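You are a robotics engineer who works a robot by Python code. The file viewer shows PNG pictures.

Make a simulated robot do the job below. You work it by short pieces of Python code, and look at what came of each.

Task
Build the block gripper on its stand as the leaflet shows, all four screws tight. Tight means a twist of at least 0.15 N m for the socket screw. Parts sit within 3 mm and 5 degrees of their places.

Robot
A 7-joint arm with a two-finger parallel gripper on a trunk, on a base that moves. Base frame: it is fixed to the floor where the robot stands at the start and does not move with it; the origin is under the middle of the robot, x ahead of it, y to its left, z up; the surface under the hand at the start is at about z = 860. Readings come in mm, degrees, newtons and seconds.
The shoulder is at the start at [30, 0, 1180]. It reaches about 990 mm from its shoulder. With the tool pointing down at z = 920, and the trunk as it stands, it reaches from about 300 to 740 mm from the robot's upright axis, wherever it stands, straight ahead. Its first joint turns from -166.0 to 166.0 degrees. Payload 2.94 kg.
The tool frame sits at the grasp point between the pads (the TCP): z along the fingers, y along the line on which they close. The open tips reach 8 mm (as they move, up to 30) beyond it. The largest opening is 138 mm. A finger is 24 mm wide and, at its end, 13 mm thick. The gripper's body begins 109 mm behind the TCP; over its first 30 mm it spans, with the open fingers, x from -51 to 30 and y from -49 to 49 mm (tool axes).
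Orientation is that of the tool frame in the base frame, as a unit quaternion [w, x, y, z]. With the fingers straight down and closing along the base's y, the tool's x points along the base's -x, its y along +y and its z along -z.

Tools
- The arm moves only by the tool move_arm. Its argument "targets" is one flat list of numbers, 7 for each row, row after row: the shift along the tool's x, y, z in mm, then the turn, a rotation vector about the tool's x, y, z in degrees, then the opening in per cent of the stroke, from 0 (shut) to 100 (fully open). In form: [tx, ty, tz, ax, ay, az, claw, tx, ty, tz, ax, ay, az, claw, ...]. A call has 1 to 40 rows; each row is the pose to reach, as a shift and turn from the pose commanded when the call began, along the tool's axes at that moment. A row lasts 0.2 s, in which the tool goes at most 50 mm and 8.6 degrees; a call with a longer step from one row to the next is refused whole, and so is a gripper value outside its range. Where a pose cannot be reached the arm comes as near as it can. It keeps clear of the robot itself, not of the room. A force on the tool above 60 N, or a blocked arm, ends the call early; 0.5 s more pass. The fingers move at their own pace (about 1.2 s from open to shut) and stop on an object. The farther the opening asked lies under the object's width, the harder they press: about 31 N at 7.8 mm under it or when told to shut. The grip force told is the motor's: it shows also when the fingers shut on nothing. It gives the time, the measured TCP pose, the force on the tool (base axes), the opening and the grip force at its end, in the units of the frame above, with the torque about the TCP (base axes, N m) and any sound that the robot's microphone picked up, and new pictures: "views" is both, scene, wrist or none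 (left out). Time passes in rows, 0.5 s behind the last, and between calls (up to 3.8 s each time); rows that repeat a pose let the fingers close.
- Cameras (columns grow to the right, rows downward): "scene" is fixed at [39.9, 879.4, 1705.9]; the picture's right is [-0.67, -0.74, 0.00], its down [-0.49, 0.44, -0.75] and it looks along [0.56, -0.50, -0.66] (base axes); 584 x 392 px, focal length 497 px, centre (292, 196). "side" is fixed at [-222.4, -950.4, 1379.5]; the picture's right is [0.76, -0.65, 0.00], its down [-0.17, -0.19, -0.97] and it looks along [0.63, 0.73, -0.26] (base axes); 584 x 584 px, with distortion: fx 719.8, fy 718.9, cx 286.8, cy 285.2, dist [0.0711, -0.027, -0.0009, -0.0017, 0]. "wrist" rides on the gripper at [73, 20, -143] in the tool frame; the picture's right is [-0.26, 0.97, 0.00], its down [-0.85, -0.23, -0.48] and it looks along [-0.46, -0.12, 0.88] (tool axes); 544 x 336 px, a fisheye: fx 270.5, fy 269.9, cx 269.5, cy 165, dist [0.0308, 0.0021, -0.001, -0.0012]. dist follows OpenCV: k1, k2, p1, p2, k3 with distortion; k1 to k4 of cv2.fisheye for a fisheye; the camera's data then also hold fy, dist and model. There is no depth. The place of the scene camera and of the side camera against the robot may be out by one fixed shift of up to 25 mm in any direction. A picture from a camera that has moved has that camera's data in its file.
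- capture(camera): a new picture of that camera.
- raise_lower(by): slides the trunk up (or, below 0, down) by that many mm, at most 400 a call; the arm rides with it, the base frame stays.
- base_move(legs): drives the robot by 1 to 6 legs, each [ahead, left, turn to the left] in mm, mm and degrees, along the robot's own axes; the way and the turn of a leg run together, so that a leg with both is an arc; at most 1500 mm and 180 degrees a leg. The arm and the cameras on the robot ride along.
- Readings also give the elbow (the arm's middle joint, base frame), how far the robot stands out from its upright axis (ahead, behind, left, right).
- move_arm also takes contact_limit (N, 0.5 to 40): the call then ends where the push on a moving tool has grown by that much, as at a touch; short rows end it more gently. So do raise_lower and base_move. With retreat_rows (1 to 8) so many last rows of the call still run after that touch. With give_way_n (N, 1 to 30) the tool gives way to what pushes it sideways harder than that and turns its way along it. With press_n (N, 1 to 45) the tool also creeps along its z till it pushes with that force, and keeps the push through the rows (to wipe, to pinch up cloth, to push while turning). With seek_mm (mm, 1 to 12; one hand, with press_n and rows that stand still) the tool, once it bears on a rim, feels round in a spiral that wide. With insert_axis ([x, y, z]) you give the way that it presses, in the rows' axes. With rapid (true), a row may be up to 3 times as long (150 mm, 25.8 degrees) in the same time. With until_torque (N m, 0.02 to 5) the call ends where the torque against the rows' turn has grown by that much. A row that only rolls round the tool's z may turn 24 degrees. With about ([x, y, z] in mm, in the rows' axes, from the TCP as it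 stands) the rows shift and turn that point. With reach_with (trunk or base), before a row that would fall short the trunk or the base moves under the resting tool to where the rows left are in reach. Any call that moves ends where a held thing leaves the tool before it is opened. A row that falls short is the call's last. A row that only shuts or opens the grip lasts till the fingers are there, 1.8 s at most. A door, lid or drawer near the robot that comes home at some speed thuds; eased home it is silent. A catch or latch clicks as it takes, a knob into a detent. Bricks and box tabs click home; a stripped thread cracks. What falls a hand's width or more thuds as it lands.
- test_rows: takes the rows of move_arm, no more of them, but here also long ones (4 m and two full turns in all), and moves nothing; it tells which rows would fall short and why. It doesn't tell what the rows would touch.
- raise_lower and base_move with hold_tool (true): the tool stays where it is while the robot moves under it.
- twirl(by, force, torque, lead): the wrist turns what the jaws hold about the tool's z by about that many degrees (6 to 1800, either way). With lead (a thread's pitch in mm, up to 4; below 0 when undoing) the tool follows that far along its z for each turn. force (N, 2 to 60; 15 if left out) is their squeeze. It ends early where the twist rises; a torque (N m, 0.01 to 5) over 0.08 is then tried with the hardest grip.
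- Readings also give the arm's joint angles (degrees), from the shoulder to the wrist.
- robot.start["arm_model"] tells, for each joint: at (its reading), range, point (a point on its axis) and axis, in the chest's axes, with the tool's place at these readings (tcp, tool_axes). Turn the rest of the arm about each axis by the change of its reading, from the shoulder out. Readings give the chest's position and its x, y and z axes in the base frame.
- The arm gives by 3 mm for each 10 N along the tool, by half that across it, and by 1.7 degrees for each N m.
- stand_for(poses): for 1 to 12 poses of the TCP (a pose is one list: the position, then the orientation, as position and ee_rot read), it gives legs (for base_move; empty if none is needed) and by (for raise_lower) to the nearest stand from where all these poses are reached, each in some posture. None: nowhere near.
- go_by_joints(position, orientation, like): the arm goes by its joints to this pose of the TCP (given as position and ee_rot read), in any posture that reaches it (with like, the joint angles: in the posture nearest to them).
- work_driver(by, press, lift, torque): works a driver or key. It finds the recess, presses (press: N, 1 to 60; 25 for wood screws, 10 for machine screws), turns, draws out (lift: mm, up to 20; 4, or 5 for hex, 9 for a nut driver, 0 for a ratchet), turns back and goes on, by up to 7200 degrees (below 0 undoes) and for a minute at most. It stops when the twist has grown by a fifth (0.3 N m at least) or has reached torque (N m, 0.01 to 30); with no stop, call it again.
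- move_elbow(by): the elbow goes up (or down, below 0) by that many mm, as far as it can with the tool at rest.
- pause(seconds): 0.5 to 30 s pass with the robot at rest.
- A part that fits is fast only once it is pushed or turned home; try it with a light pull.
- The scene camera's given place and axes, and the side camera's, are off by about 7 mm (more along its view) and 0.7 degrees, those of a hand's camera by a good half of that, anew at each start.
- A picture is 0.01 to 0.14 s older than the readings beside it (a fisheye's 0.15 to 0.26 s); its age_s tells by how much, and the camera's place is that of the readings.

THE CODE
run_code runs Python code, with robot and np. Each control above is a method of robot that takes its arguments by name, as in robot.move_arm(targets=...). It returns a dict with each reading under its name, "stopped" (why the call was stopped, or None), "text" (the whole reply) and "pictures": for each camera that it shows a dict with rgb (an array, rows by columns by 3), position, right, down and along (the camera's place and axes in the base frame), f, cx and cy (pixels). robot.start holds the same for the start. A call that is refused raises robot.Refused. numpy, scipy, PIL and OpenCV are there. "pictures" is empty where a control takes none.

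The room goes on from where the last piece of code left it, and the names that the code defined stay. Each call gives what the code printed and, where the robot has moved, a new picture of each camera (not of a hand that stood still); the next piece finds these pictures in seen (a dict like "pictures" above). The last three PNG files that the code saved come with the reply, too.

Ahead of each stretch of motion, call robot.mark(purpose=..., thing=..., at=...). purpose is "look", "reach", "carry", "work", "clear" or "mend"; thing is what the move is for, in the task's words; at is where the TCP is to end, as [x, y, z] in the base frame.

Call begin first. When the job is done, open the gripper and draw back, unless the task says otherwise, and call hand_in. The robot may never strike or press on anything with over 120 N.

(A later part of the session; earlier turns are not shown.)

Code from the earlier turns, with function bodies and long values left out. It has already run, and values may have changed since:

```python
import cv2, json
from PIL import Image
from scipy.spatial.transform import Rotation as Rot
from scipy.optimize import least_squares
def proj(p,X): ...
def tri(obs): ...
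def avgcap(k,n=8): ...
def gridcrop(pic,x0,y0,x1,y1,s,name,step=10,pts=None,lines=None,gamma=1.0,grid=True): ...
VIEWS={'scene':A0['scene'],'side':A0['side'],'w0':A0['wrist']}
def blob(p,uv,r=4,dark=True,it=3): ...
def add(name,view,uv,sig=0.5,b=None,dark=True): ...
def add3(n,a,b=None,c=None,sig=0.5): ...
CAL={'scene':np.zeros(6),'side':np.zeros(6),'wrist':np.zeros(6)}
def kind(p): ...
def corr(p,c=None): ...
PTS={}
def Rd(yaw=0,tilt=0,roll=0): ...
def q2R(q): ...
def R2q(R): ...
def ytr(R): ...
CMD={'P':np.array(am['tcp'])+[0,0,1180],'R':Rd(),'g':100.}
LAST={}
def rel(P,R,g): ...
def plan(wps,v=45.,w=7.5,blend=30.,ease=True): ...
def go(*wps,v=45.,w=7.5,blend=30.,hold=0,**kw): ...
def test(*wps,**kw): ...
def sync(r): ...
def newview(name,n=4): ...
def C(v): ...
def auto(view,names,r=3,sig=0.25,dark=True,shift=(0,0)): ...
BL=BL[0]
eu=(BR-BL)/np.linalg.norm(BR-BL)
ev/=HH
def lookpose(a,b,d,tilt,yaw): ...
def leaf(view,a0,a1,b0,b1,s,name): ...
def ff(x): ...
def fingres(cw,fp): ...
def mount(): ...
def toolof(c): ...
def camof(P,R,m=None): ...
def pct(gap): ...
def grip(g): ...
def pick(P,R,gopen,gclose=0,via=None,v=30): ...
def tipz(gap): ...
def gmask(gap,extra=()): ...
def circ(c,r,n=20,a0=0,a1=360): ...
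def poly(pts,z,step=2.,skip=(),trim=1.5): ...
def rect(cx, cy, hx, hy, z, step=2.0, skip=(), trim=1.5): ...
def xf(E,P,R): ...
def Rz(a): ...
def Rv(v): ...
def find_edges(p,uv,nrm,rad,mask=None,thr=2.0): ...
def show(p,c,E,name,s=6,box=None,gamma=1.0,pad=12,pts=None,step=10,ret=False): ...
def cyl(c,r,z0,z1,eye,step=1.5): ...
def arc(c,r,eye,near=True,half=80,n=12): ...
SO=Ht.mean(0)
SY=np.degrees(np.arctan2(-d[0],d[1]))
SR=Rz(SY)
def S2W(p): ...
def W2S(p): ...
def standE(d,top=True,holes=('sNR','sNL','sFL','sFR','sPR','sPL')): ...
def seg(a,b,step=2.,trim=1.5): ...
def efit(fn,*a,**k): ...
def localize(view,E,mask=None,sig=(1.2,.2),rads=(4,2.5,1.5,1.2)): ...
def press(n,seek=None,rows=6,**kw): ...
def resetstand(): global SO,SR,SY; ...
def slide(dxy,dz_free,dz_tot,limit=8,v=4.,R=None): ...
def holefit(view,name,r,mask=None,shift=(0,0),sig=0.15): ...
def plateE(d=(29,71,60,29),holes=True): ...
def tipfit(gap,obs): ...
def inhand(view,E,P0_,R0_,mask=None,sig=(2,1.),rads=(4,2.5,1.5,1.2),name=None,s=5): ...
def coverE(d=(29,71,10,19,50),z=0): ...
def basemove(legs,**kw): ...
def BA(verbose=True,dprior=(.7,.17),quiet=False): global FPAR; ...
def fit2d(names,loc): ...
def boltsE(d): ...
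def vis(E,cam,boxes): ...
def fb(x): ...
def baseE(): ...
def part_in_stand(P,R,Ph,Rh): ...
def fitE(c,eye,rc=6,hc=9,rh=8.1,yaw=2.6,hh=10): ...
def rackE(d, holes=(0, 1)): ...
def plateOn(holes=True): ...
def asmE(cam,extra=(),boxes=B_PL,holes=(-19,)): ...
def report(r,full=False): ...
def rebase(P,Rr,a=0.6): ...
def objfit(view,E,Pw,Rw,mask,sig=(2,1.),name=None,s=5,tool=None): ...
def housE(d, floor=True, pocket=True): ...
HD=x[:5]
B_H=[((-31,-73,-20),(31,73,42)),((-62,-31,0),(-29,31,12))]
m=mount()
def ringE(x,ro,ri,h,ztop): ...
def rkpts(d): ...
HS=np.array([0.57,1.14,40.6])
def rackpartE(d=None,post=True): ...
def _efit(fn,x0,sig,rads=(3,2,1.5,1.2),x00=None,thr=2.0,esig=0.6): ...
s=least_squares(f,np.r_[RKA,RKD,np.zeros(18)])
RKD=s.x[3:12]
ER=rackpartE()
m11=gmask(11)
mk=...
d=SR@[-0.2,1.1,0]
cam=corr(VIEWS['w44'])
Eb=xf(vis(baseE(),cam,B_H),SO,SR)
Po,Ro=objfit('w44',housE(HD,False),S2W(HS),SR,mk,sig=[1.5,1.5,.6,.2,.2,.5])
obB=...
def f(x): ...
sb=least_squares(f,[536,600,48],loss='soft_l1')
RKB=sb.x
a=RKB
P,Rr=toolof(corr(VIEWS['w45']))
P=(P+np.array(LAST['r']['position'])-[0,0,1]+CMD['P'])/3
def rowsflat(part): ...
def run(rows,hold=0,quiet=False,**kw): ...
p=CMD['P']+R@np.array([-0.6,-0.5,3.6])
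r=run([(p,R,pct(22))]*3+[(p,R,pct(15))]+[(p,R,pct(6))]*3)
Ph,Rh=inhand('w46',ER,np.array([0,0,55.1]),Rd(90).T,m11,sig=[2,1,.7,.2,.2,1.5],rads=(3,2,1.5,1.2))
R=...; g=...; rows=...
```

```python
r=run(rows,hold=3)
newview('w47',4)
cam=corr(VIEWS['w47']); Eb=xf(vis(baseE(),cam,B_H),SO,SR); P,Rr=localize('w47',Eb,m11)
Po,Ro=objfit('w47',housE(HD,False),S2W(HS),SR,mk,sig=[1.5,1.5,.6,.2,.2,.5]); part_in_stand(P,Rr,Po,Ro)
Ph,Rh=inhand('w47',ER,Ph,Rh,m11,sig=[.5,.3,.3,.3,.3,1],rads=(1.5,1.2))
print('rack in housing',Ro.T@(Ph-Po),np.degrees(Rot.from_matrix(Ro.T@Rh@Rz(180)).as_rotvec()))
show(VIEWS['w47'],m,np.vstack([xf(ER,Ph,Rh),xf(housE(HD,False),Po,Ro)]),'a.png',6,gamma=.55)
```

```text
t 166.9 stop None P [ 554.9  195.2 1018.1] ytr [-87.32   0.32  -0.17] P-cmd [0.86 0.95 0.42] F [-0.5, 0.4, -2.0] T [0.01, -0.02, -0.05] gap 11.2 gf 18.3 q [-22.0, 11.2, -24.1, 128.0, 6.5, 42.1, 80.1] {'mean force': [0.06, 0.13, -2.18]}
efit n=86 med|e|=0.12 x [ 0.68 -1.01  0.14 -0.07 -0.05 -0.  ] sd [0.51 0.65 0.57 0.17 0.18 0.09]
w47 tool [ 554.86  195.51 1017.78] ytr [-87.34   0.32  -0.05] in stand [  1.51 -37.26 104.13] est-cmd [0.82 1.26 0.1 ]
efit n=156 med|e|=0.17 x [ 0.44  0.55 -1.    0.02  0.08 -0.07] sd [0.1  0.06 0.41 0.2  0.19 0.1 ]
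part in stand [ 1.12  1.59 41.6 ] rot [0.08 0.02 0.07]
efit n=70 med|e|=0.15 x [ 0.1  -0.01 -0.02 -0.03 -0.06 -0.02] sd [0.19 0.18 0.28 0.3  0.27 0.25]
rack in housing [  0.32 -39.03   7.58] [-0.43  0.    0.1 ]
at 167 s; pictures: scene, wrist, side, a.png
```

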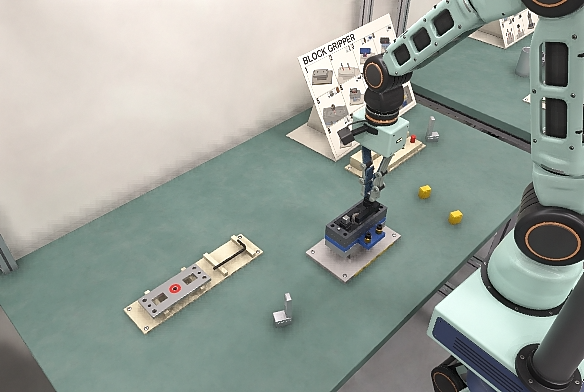

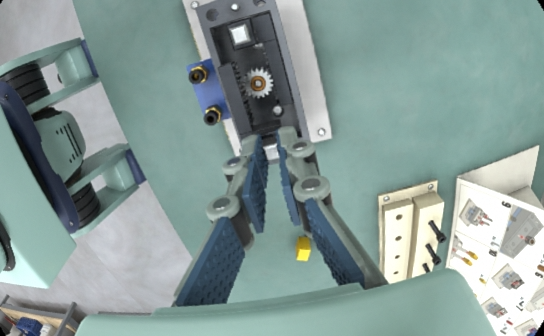

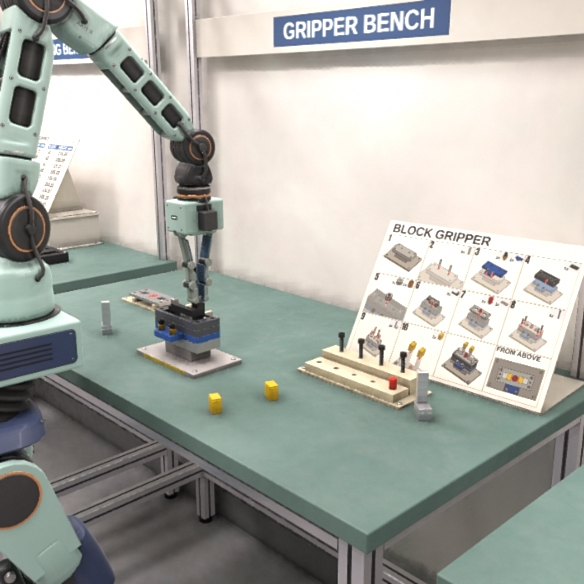

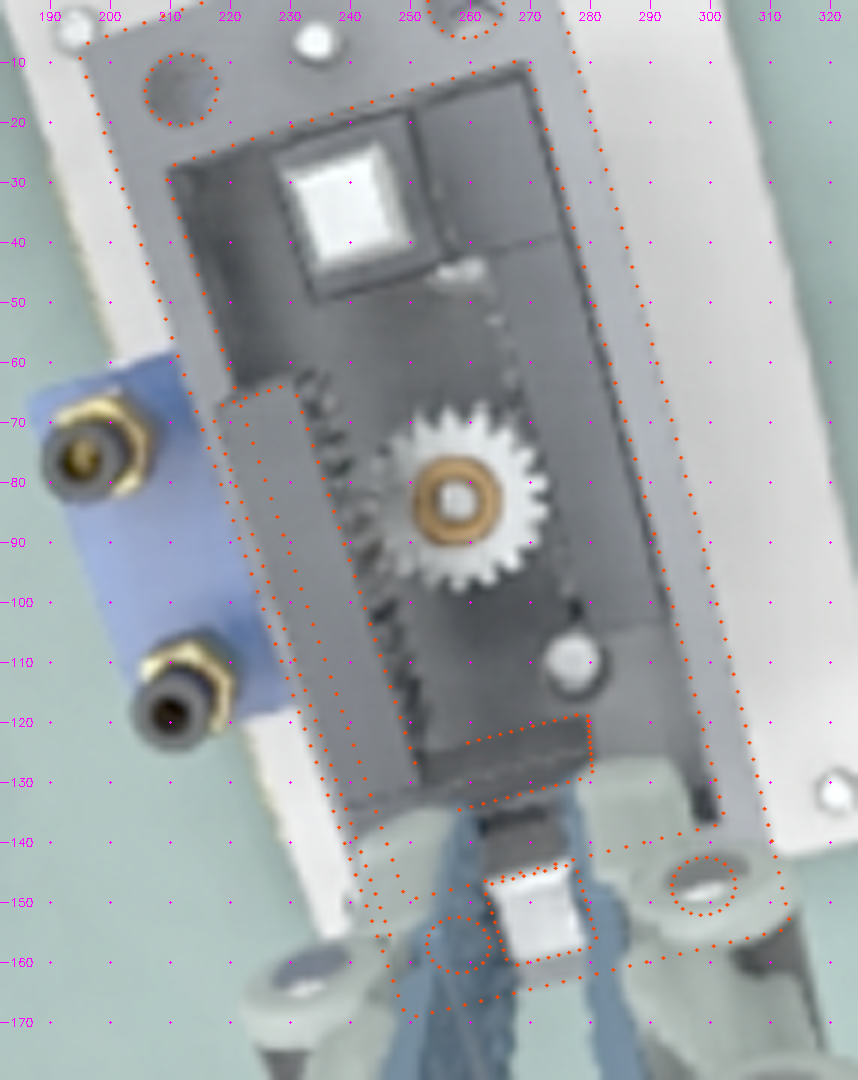

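```python
d=SR@[0.05,-0.4,0]
r=slide(d[:2],6,25.5,limit=6,v=3.5)
newview('w48',4)
cam=corr(VIEWS['w48']); Eb=xf(vis(baseE(),cam,B_H),SO,SR); P,Rr=localize('w48',Eb,m11)
Po,Ro=objfit('w48',housE(HD,False),S2W(HS),SR,mk,sig=[1.5,1.5,.6,.2,.2,.5]); part_in_stand(P,Rr,Po,Ro)
Ph,Rh=inhand('w48',ER,Ph,Rh,m11,sig=[.5,.3,.3,.3,.3,1],rads=(1.5,1.2))
print('rack in housing',Ro.T@(Ph-Po),np.degrees(Rot.from_matrix(Ro.T@Rh@Rz(180)).as_rotvec()))
cx,cy,hb,hr,xi,xo,L,ph,hp=RKD
E1=np.vstack([seg([xo,-L,hr],[xo,cy,hr],2),seg([xi,-L,hr],[xo,-L,hr],1.5),rect(0,0,cx,cy,hb,1.5),rect(0,0,ph-.3,ph-.3,hp-.5,1.2,trim=1)])
x=efit(lambda x:[(VIEWS['w48'],m,xf(xf(E1,[x[0],x[1],-14],Rz(x[2])),Po,Ro),mk)],[0,39.5,0],[1,1,1],rads=(2,1.5,1.2))
show(VIEWS['w48'],m,np.vstack([xf(ER,Ph,Rh),xf(xf(E1,[x[0],x[1],-14],Rz(x[2])),Po,Ro)]),'a.png',6,gamma=.55)
# cover windows and thickness from the pictures taken at the second rack
cam45=camof(*toolof(corr(VIEWS['w45'])))
Hc=np.array([PTS[n] for n in ('cvNR','cvNL','cvFL','cvFR')]); CO=Hc.mean(0); d=(Hc[1]-Hc[0])+(Hc[2]-Hc[3]); CY=np.degrees(np.arctan2(-d[0],d[1])); print(CO,CY)
show(VIEWS['w10'],C('w10'),xf(coverE([29,71,10,20,50]),CO,Rz(CY)),'b.png',9,box=(370,0,470,90))
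```

```text
t 169.3 stop stopped in row 9: the force on the tool changed by as much as was asked; the commanded pose now lies on the row's line, as far along as the tool got P [554.5 193.7 995.8] ytr [-87.41  -0.08   0.08] P-cmd [ 0.39 -0.15  0.  ] F [-0.2, -0.5, -1.6] T [0.01, -0.02, 0.0] gap 11.2 gf 18.5 q [-20.5, 13.9, -23.4, 129.3, 9.0, 38.1, 77.3] {}
efit n=80 med|e|=0.11 x [ 1.18 -0.33 -0.46 -0.06 -0.09 -0.02] sd [0.46 0.66 0.64 0.17 0.18 0.09]
w48 tool [555.61 193.53 996.58] ytr [-87.34  -0.02   0.22] in stand [  2.17 -39.27  82.93] est-cmd [ 1.51 -0.32  0.78]
efit n=166 med|e|=0.15 x [ 0.48  0.54 -1.37  0.03  0.02  0.06] sd [0.11 0.06 0.3  0.2  0.19 0.09]
part in stand [ 1.11  1.62 41.97] rot [ 0.02  0.03 -0.06]
efit n=78 med|e|=0.12 x [ 0.09 -0.19  0.03 -0.05 -0.02  0.13] sd [0.16 0.16 0.27 0.3  0.27 0.23]
rack in housing [  1.16 -40.67 -14.07] [-0.05 -0.32  0.1 ]
efit n=111 med|e|=0.23 x [ 0.47 39.84  0.01] sd [0.08 0.09 0.16]
[699.73 616.44 883.19] 2.4574299621285016
at 169 s; pictures: scene, wrist, side, a.png, b.png
```

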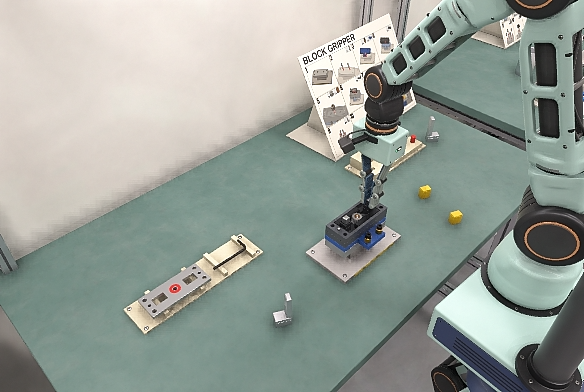

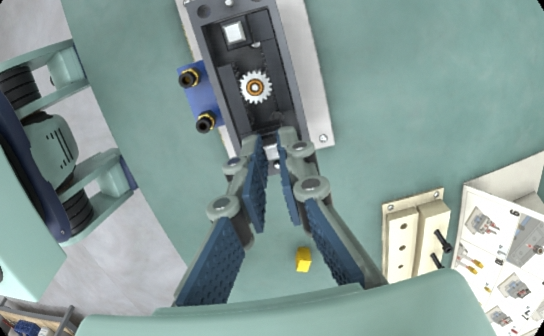

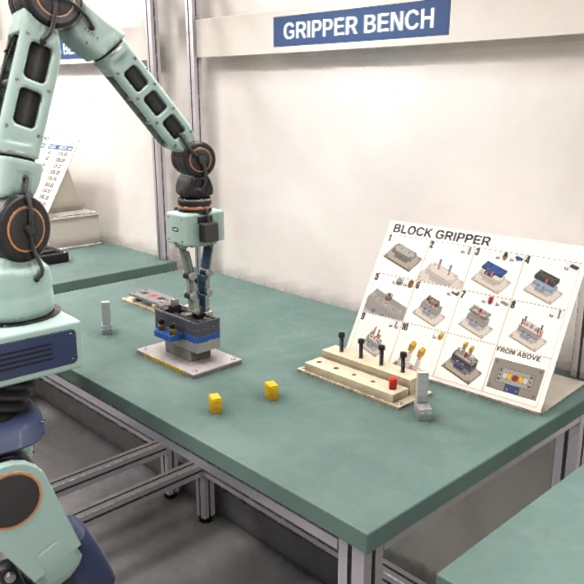

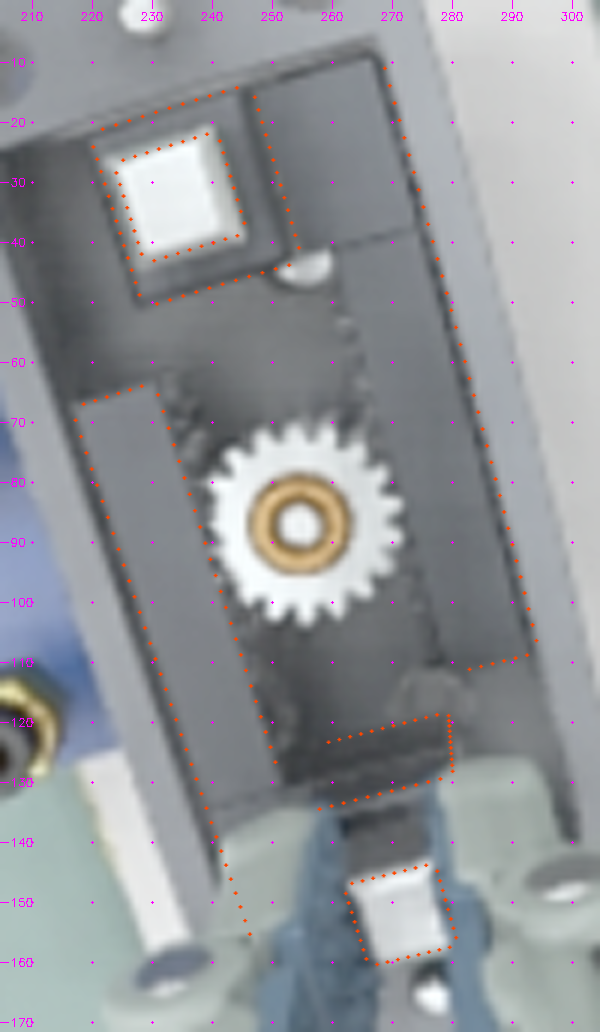

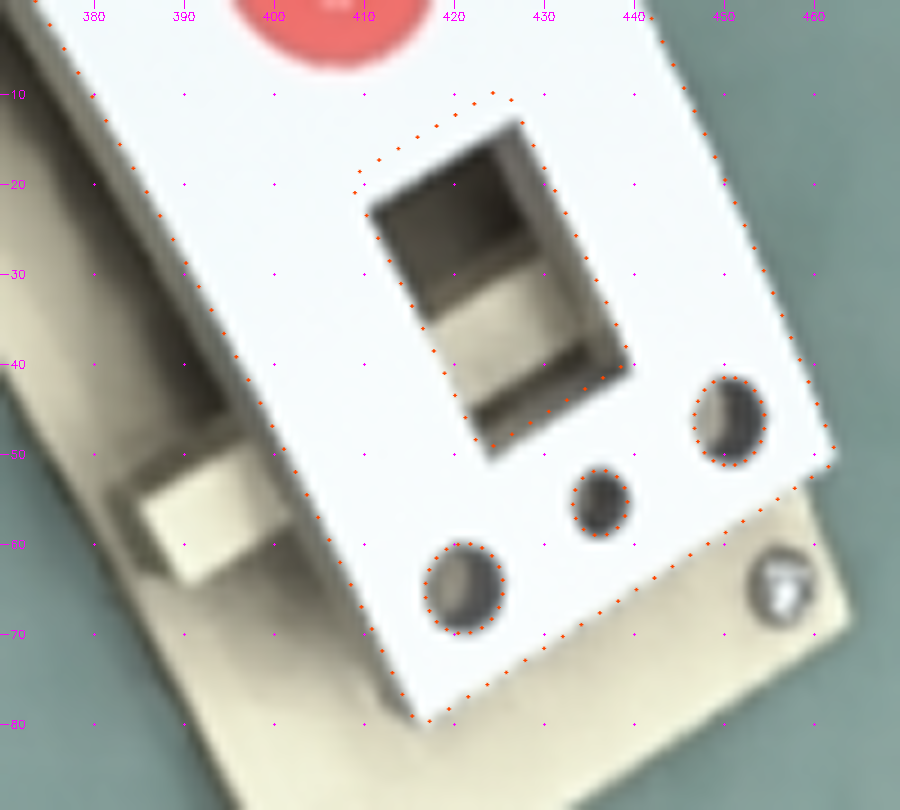

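```python
p=CMD['P']+SR@[-0.85,1.0,0.4]; R=CMD['R']
r=run([(p,R,g)],hold=3)
newview('w49',4)
Po,Ro=inhand('w49',housE(HD,False),Po,Ro,mk,sig=[1.5,1.5,.5,.1,.1,.3])
Ph,Rh=inhand('w49',ER,Ph,Rh,m11,sig=[.3,.2,.2,.2,.2,1],rads=(1.5,1.2))
print('rack in housing',Ro.T@(Ph-Po),np.degrees(Rot.from_matrix(Ro.T@Rh@Rz(180)).as_rotvec()))
cam=corr(VIEWS['w49']); P,Rr=localize('w49',xf(vis(baseE(),cam,B_H),SO,SR),m11)
```

```text
t 170.3 stop None P [553.4 194.9 995.9] ytr [-87.41  -0.08   0.24] P-cmd [ 0.19  0.09 -0.3 ] F [-0.1, 0.2, -1.8] T [-0.04, -0.03, 0.0] gap 11.2 gf 18.2 q [-20.7, 13.7, -23.4, 129.5, 8.9, 38.1, 77.6] {'mean force': [-0.18, 0.14, -1.79]}
efit n=162 med|e|=0.16 x [-1.37  1.63 -0.22 -0.    0.   -0.02] sd [0.1  0.06 0.27 0.1  0.1  0.08]
efit n=81 med|e|=0.21 x [ 0.   -0.09 -0.06  0.01  0.01 -0.38] sd [0.13 0.14 0.19 0.2  0.19 0.22]
rack in housing [ -0.56 -39.3  -14.24] [-0.04 -0.31  0.46]
efit n=82 med|e|=0.11 x [ 1.46 -0.22 -0.46 -0.04 -0.1  -0.01] sd [0.46 0.63 0.56 0.17 0.18 0.09]
w49 tool [553.94 194.53 996.38] ytr [-87.31  -0.04   0.27] in stand [  0.54 -38.19  82.73] est-cmd [ 0.72 -0.28  0.18]
at 170 s; pictures: scene, wrist, side
```

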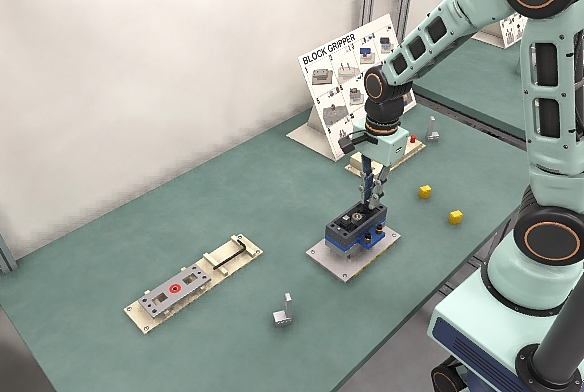

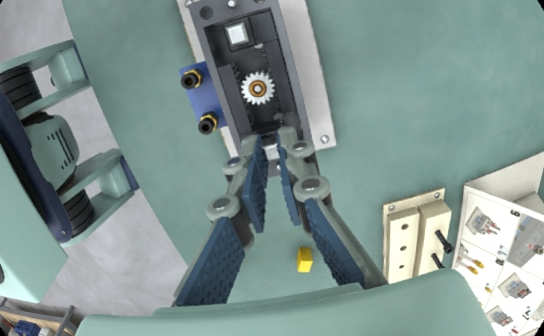

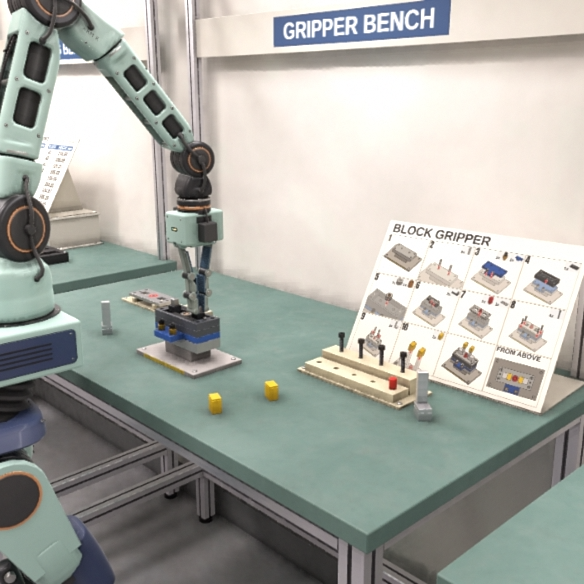

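```python
a=avgcap('wrist',4); Image.fromarray(cv2.resize(a['rgb'],None,fx=2,fy=2,interpolation=cv2.INTER_CUBIC)).save('a.png')
a=avgcap('scene',4); Image.fromarray(cv2.resize(a['rgb'],None,fx=2,fy=2,interpolation=cv2.INTER_CUBIC)).save('b.png')
a=avgcap('side',4); Image.fromarray(cv2.resize(a['rgb'],None,fx=2,fy=2,interpolation=cv2.INTER_CUBIC)).save('c.png')
```

```text
at 170 s; pictures: a.png, b.png, c.png
```

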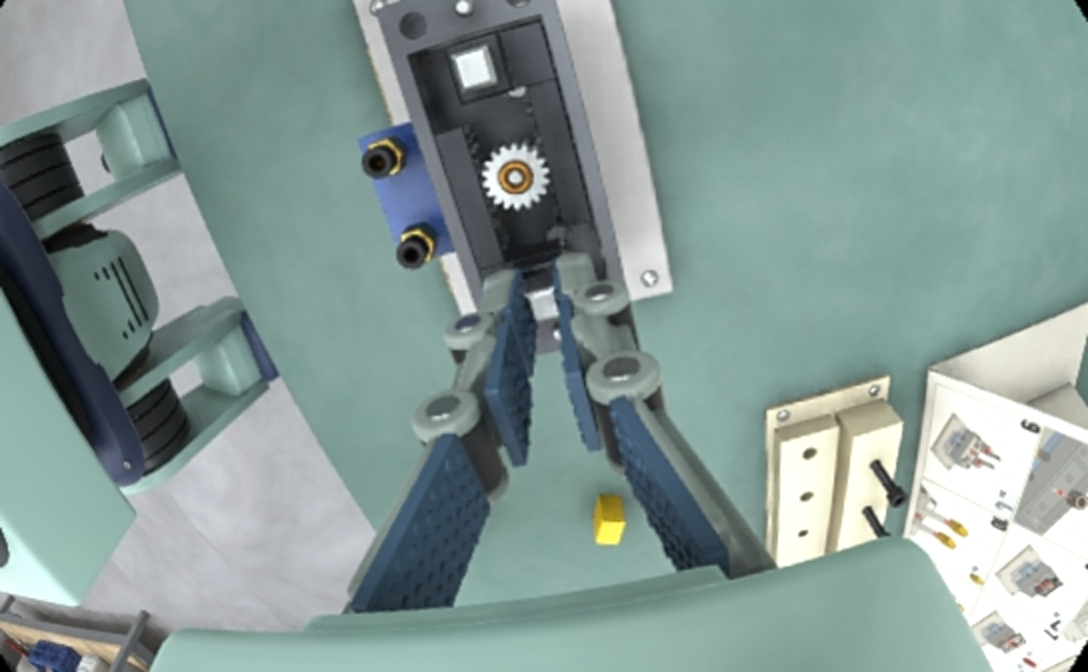

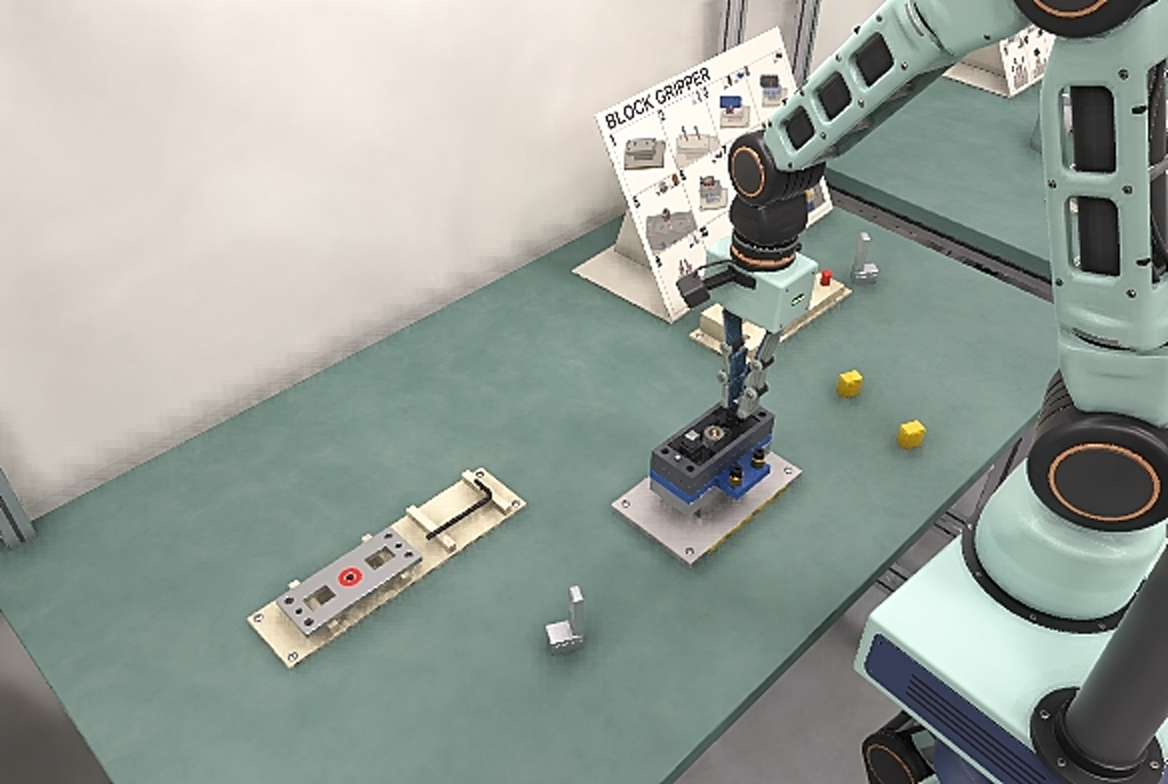

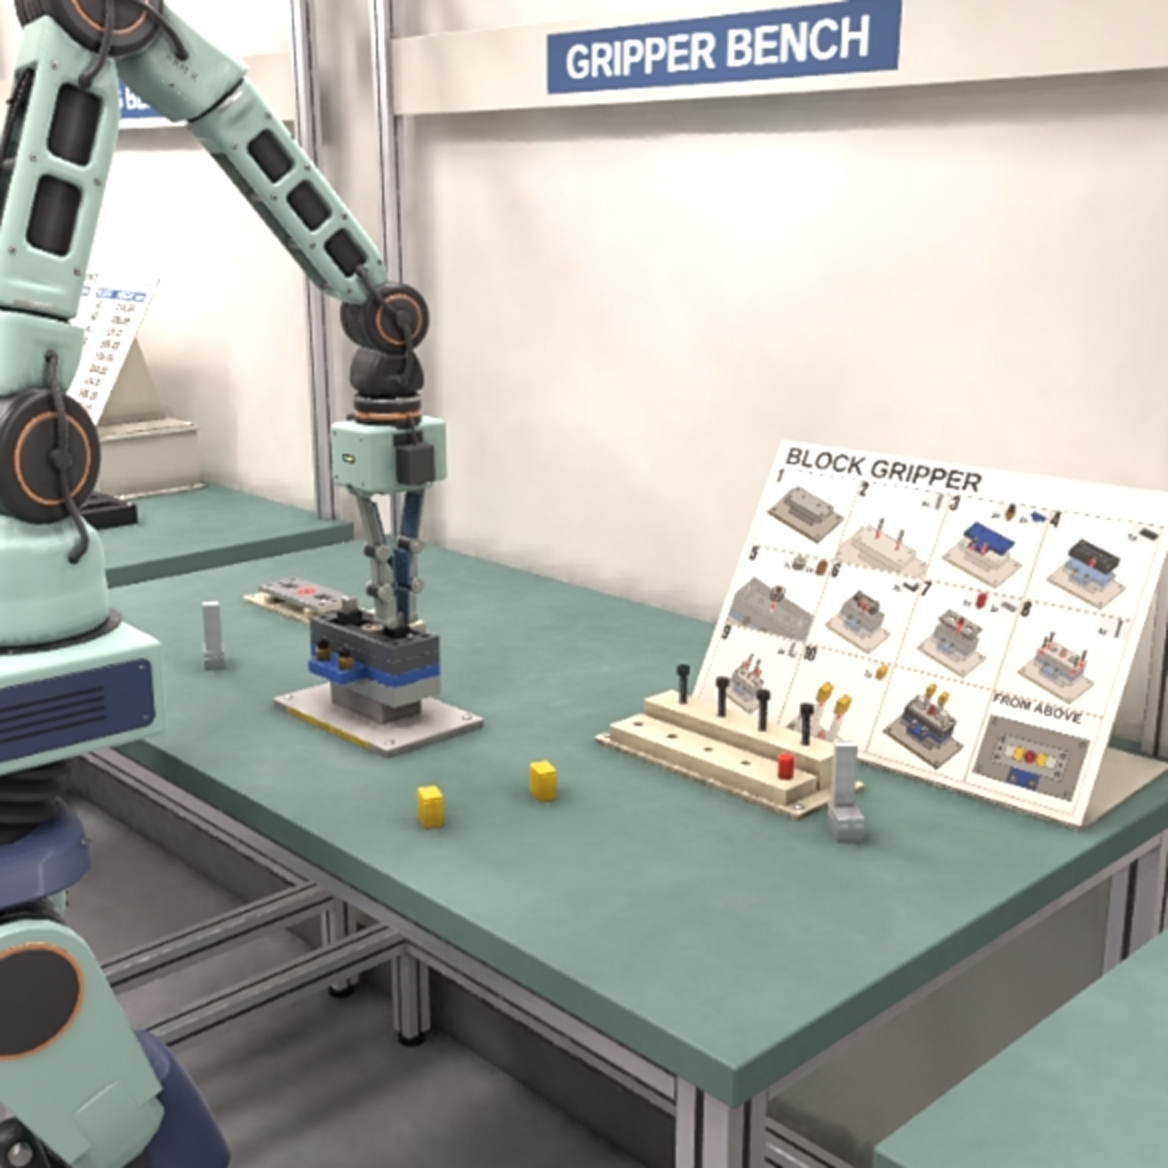

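```python
print(BL,eu,ev)
o=leaf('wL1',0,340,0,260,4,'a.png'); o=leaf('wL2',0,340,0,260,4,'b.png')
gridcrop(avgcap('wrist',6),170,0,350,190,6,'c.png',gamma=.7,grid=False)
print(P,ytr(Rr))
```

```text
[807.89  35.63 862.48] [ 0.1  -0.99 -0.  ] [0.49 0.05 0.87]
[553.94 194.53 996.38] [-87.31  -0.04   0.27]
at 170 s; pictures: a.png, b.png, c.png
```

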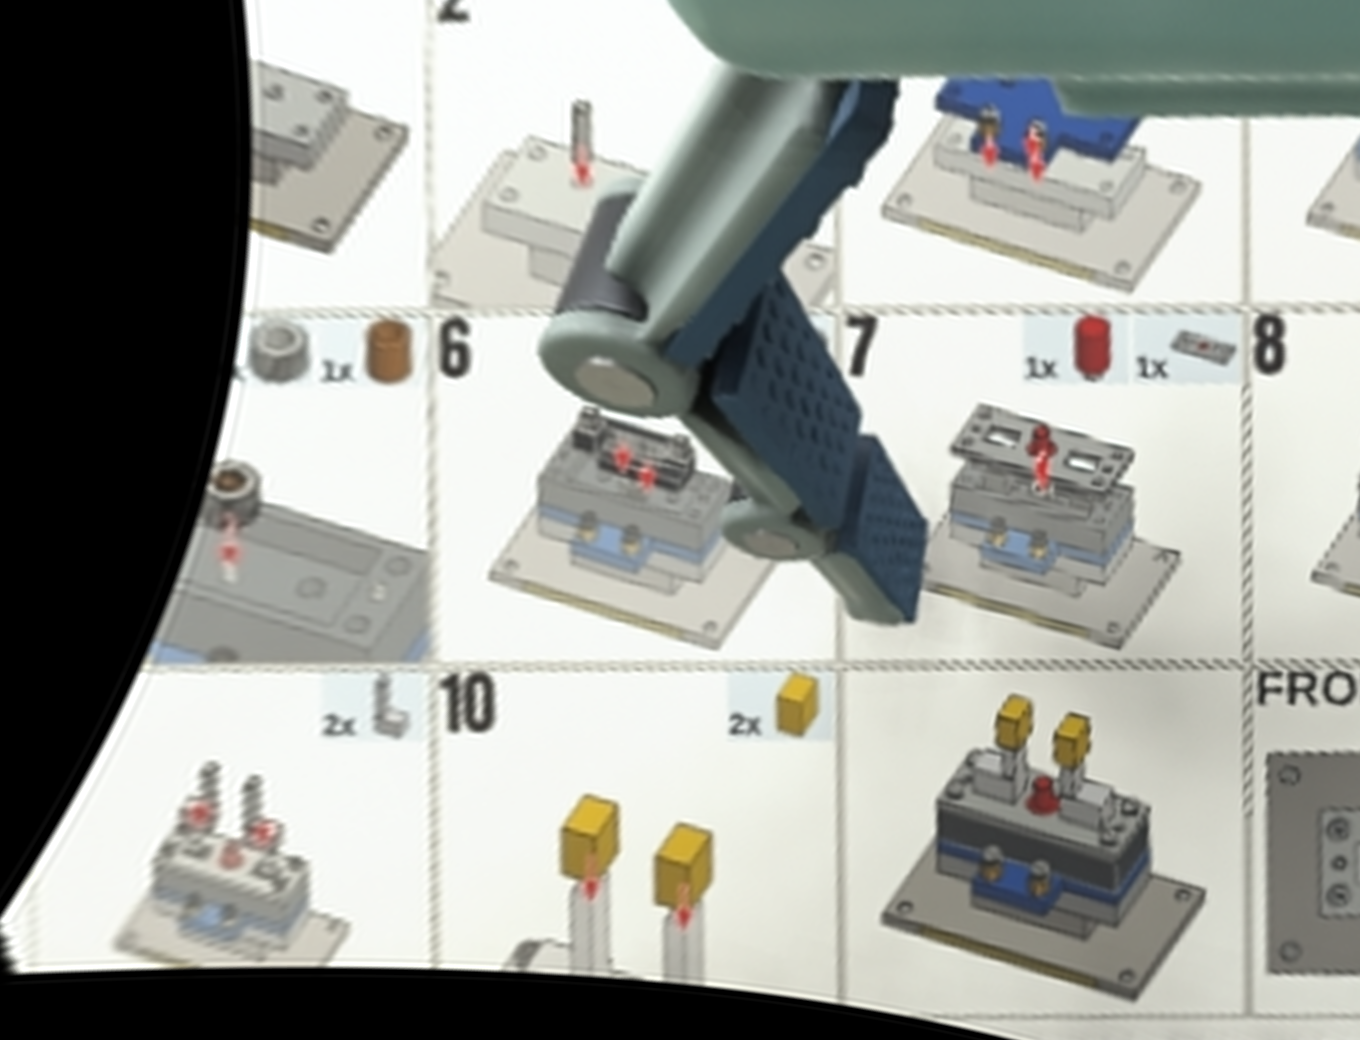

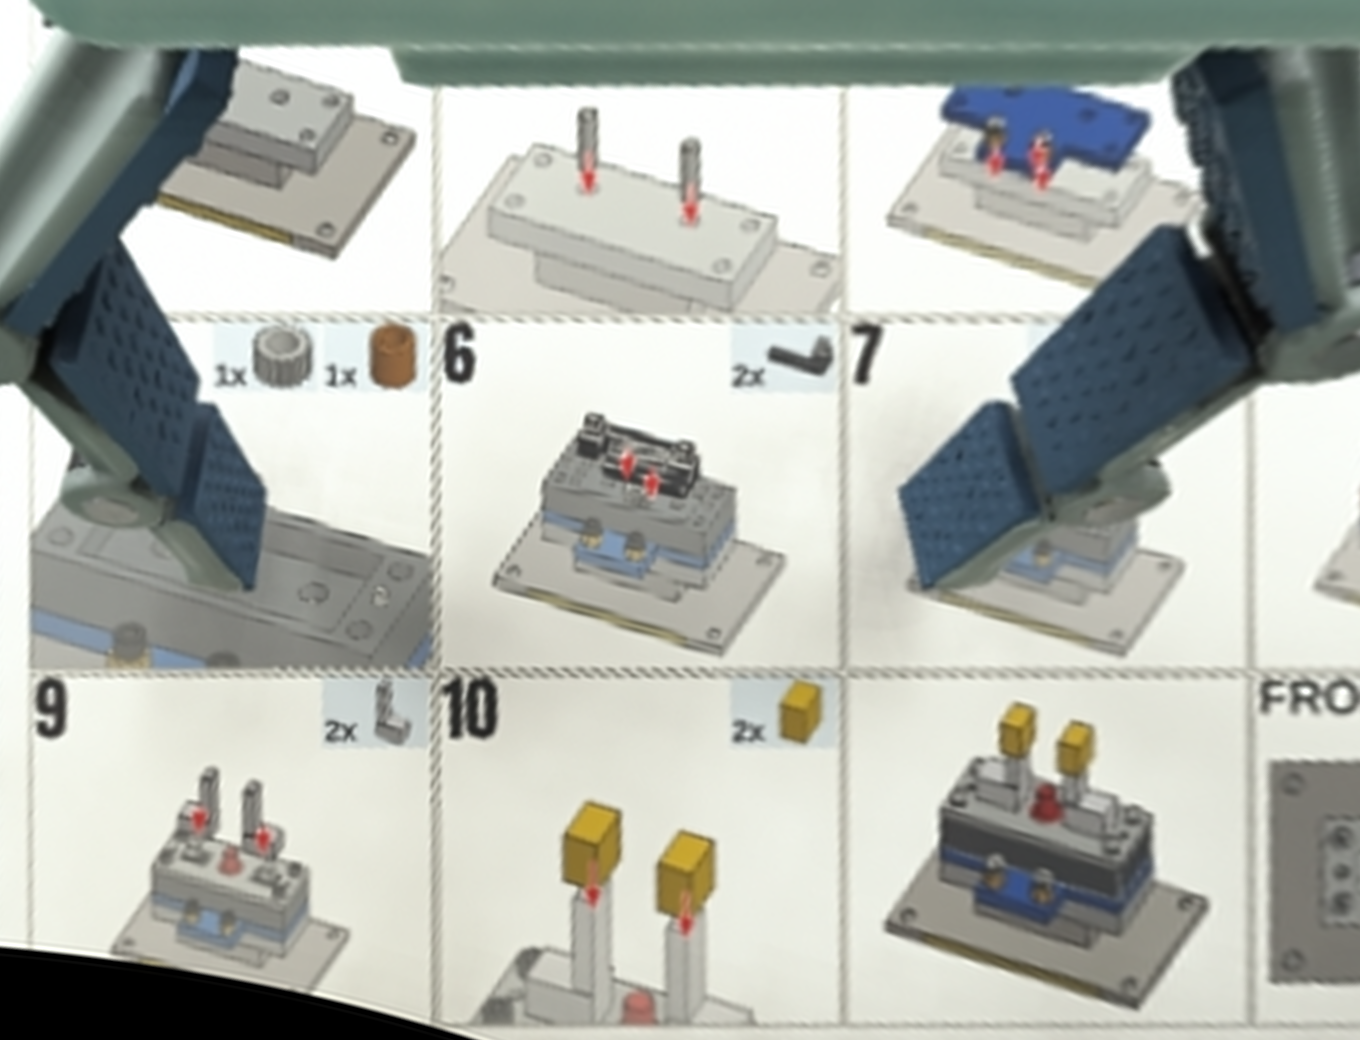

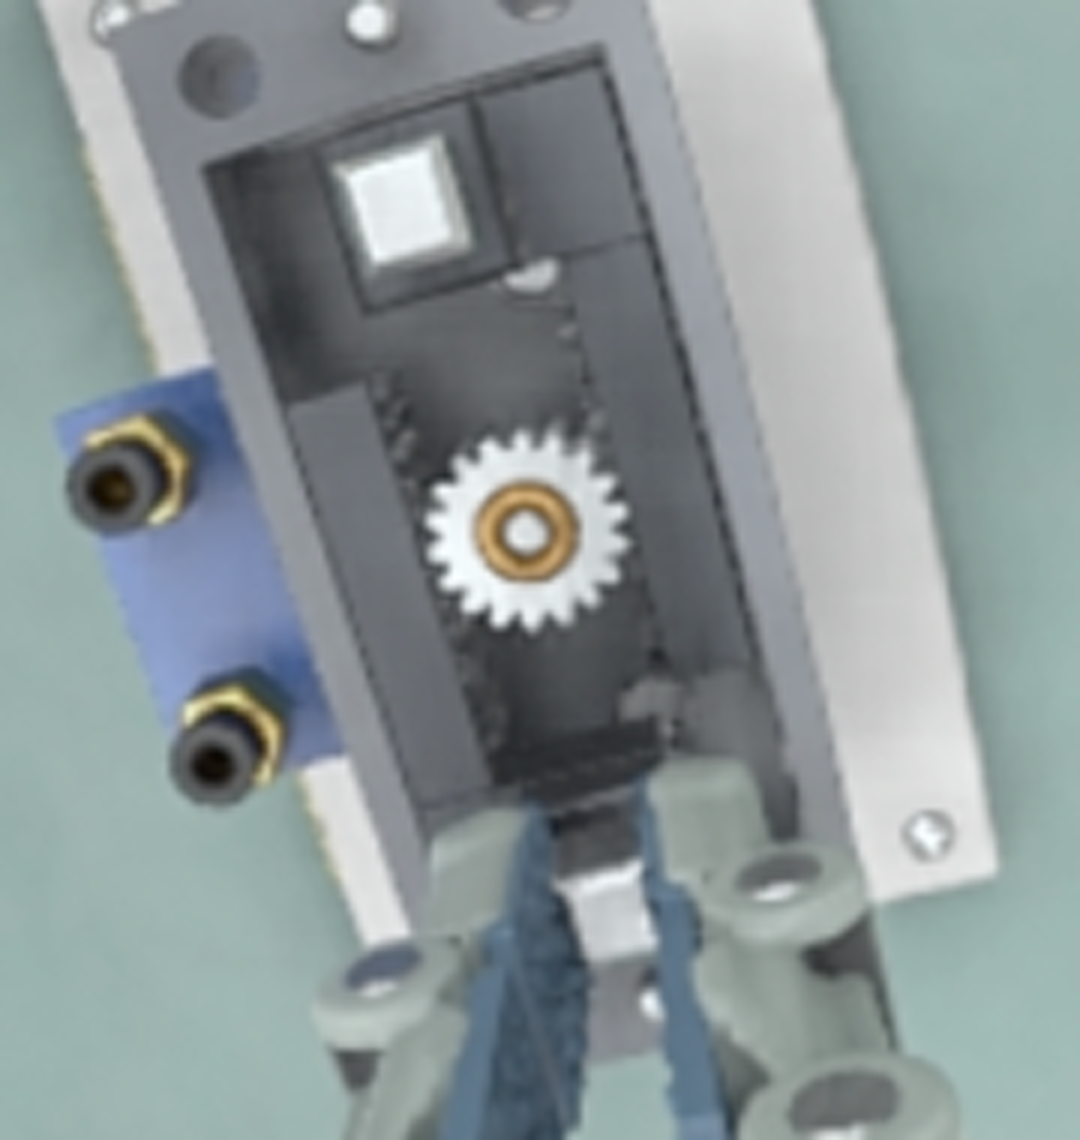

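```python
robot.mark(purpose='clear',thing='right rack',at=list(CMD['P']+[0,0,40]))
p0=CMD['P'].copy(); R0=CMD['R'].copy()
run([(p0+[0.2,0,0],R0,pct(12)),(p0+[0.2,0,0],R0,pct(20)),(p0+[0.2,0,0],R0,pct(22)),(p0+[0.2,0,3],R0,pct(24)),(p0+[0.2,0,14],R0,pct(30)),(p0+[0.2,2,30],R0,pct(45)),(p0+[0.2,10,42],R0,pct(60)),(p0+[0.2,16,45],R0,pct(70))],hold=2)
v='w50'; newview(v); cam=corr(VIEWS[v]); mk=gmask(70)
P,Rr=localize(v,xf(vis(baseE(),cam,B_H),SO,SR),mk)
Po,Ro=objfit(v,housE(HD,False),S2W(HS),SR,mk,sig=[1.5,1.5,.6,.2,.2,.5],name='a.png'); hp,hR=part_in_stand(P,Rr,Po,Ro)
for s in (1,-1):
    Rk=SR@(np.eye(3) if s==1 else Rz(180))
    Pk,Rk=objfit(v,rackpartE(),S2W(hp+[0,s*39.5,-14.2]),Rk,mk,sig=[1.,1.,.4,.3,.3,.8],name='b.png' if s==1 else 'c.png',s=8); p,_=part_in_stand(P,Rr,Pk,Rk); print('rel housing',p-hp)
```

```text
t 172.6 stop None P [ 553.7  210.5 1041.7] ytr [-87.41  -0.     0.  ] P-cmd [ 0.29 -0.31  0.5 ] F [0.4, -0.4, 0.4] T [0.02, -0.03, -0.02] gap 69.4 gf 0.1 q [-24.1, 8.1, -23.5, 126.7, 4.5, 45.9, 84.3] {'mean force': [-0.19, 0.16, 0.12]}
efit n=113 med|e|=0.10 x [ 1.01 -0.91 -0.42 -0.03 -0.1   0.06] sd [0.55 0.57 0.37 0.16 0.17 0.08]
w50 tool [ 555.02  210.63 1041.  ] ytr [-87.24  -0.01   0.17] in stand [  2.37 -22.15 127.35] est-cmd [ 1.61 -0.18 -0.2 ]
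efit n=350 med|e|=0.17 x [ 0.01  0.54 -1.12  0.04  0.12 -0.03] sd [0.08 0.05 0.23 0.19 0.17 0.06]
part in stand [ 1.11  1.15 41.72] rot [0.12 0.04 0.03]
efit n=121 med|e|=0.19 x [ 0.47  0.53 -0.11 -0.11  0.05 -0.01] sd [0.17 0.15 0.38 0.25 0.26 0.22]
part in stand [ 1.63 41.12 27.63] rot [ 0.05 -0.11  0.01]
rel housing [  0.52  39.97 -14.09]
efit n=117 med|e|=0.22 x [ 0.07 -1.04  0.05 -0.06 -0.03  0.11] sd [0.2  0.17 0.37 0.26 0.27 0.24]
part in stand [  0.07 -38.28  27.47] rot [ -0.09   0.05 179.89]
rel housing [ -1.04 -39.43 -14.25]
at 173 s; pictures: scene, wrist, side, a.png, b.png, c.png
```

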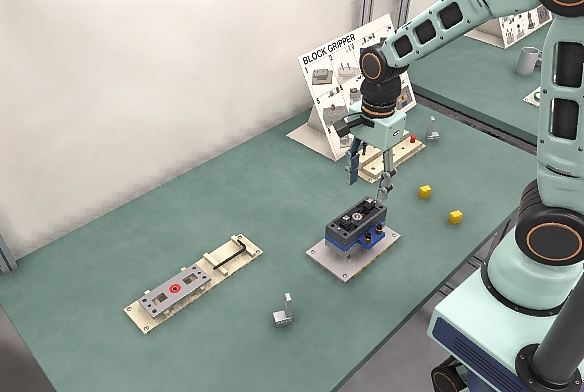

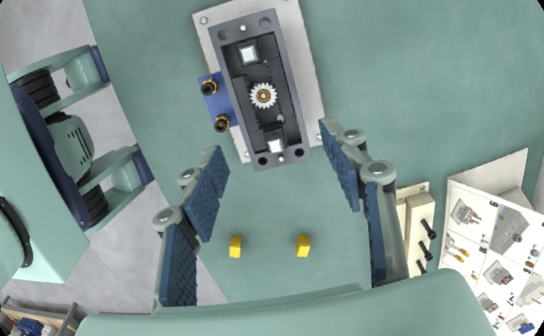

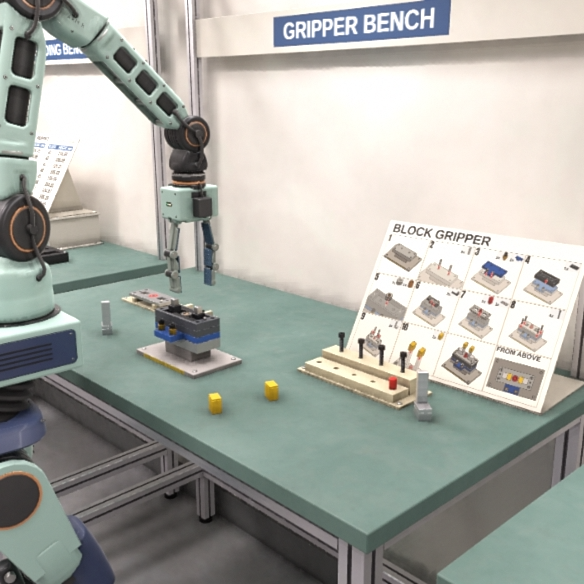

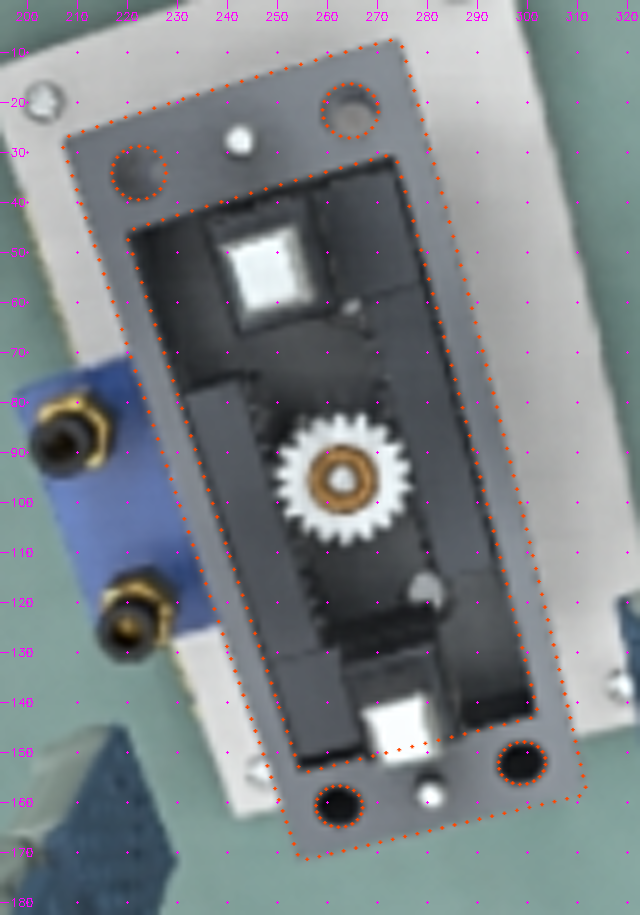

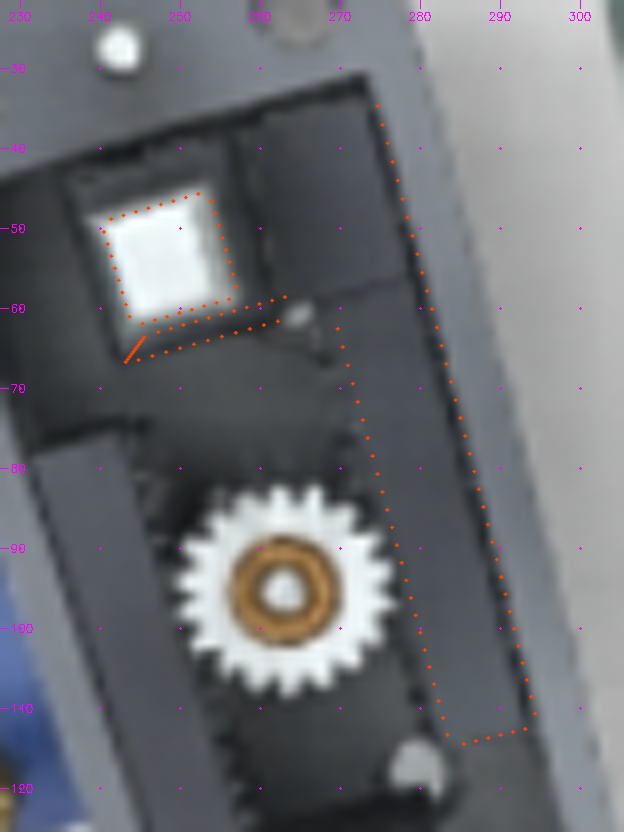

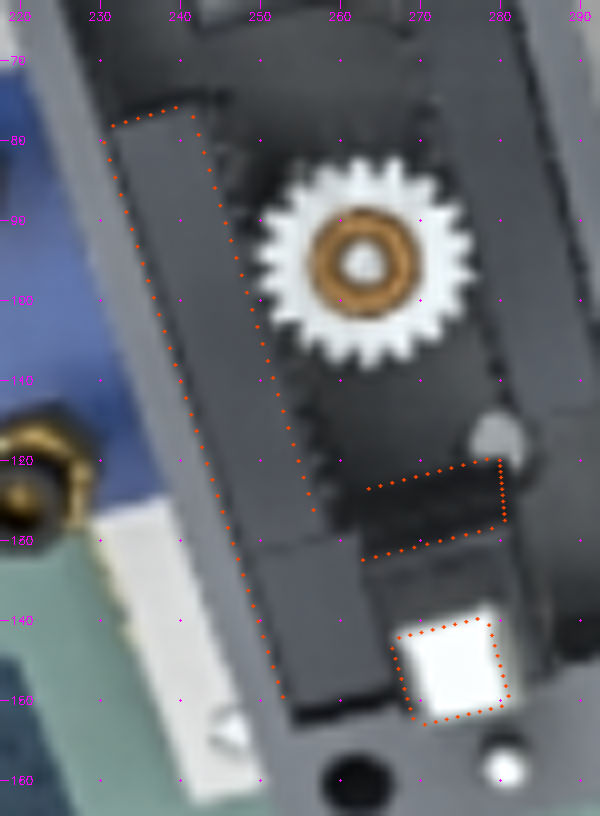

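```python
CMD['P']=(CMD['P']+2*P)/3
Rc=Rd(-90+CY)
robot.mark(purpose='reach',thing='cover',at=[CO[0],CO[1],906.5])
r=go(([600,340,1040],None,pct(72)),([CO[0],CO[1]-8,975],Rc,pct(72)),([CO[0],CO[1],930],Rc,pct(72)),hold=3,blend=60)
v='w51'; newview(v,6); mk=gmask(72)
P,Rr=toolof(corr(VIEWS[v])); print(P,ytr(Rr))
Ph,Rh=objfit(v,coverE([29,71,10,23,51]),CO,Rz(CY),mk,sig=[2.5,2.5,1.5,.3,.3,1.],name='a.png'); print('in tool',Ph,'world',P+Rr@Ph,np.degrees(Rot.from_matrix(Rr@Rh).as_rotvec()))
```

```text
t 175.9 stop None P [700.2 618.7 931.5] ytr [-87.41   0.08   0.08] P-cmd [0.47 2.26 1.5 ] F [0.2, -0.6, -1.1] T [-0.01, 0.04, -0.03] gap 71.1 gf 0.0 q [-45.7, 59.2, -11.1, 59.3, 10.7, 62.3, 121.8] {'mean force': [0.07, -0.13, -0.28]}
[699.77 617.98 930.55] [-87.41  -0.09   0.11]
efit n=327 med|e|=0.21 x [ 0.39 -0.22  1.7  -0.07 -0.56 -0.12] sd [0.08 0.05 0.26 0.25 0.19 0.06]
in tool [-1.23 -0.42 49.06] world [699.5  616.82 881.49] [-0.56 -0.09  2.58]
at 176 s; pictures: scene, wrist, side, a.png
```

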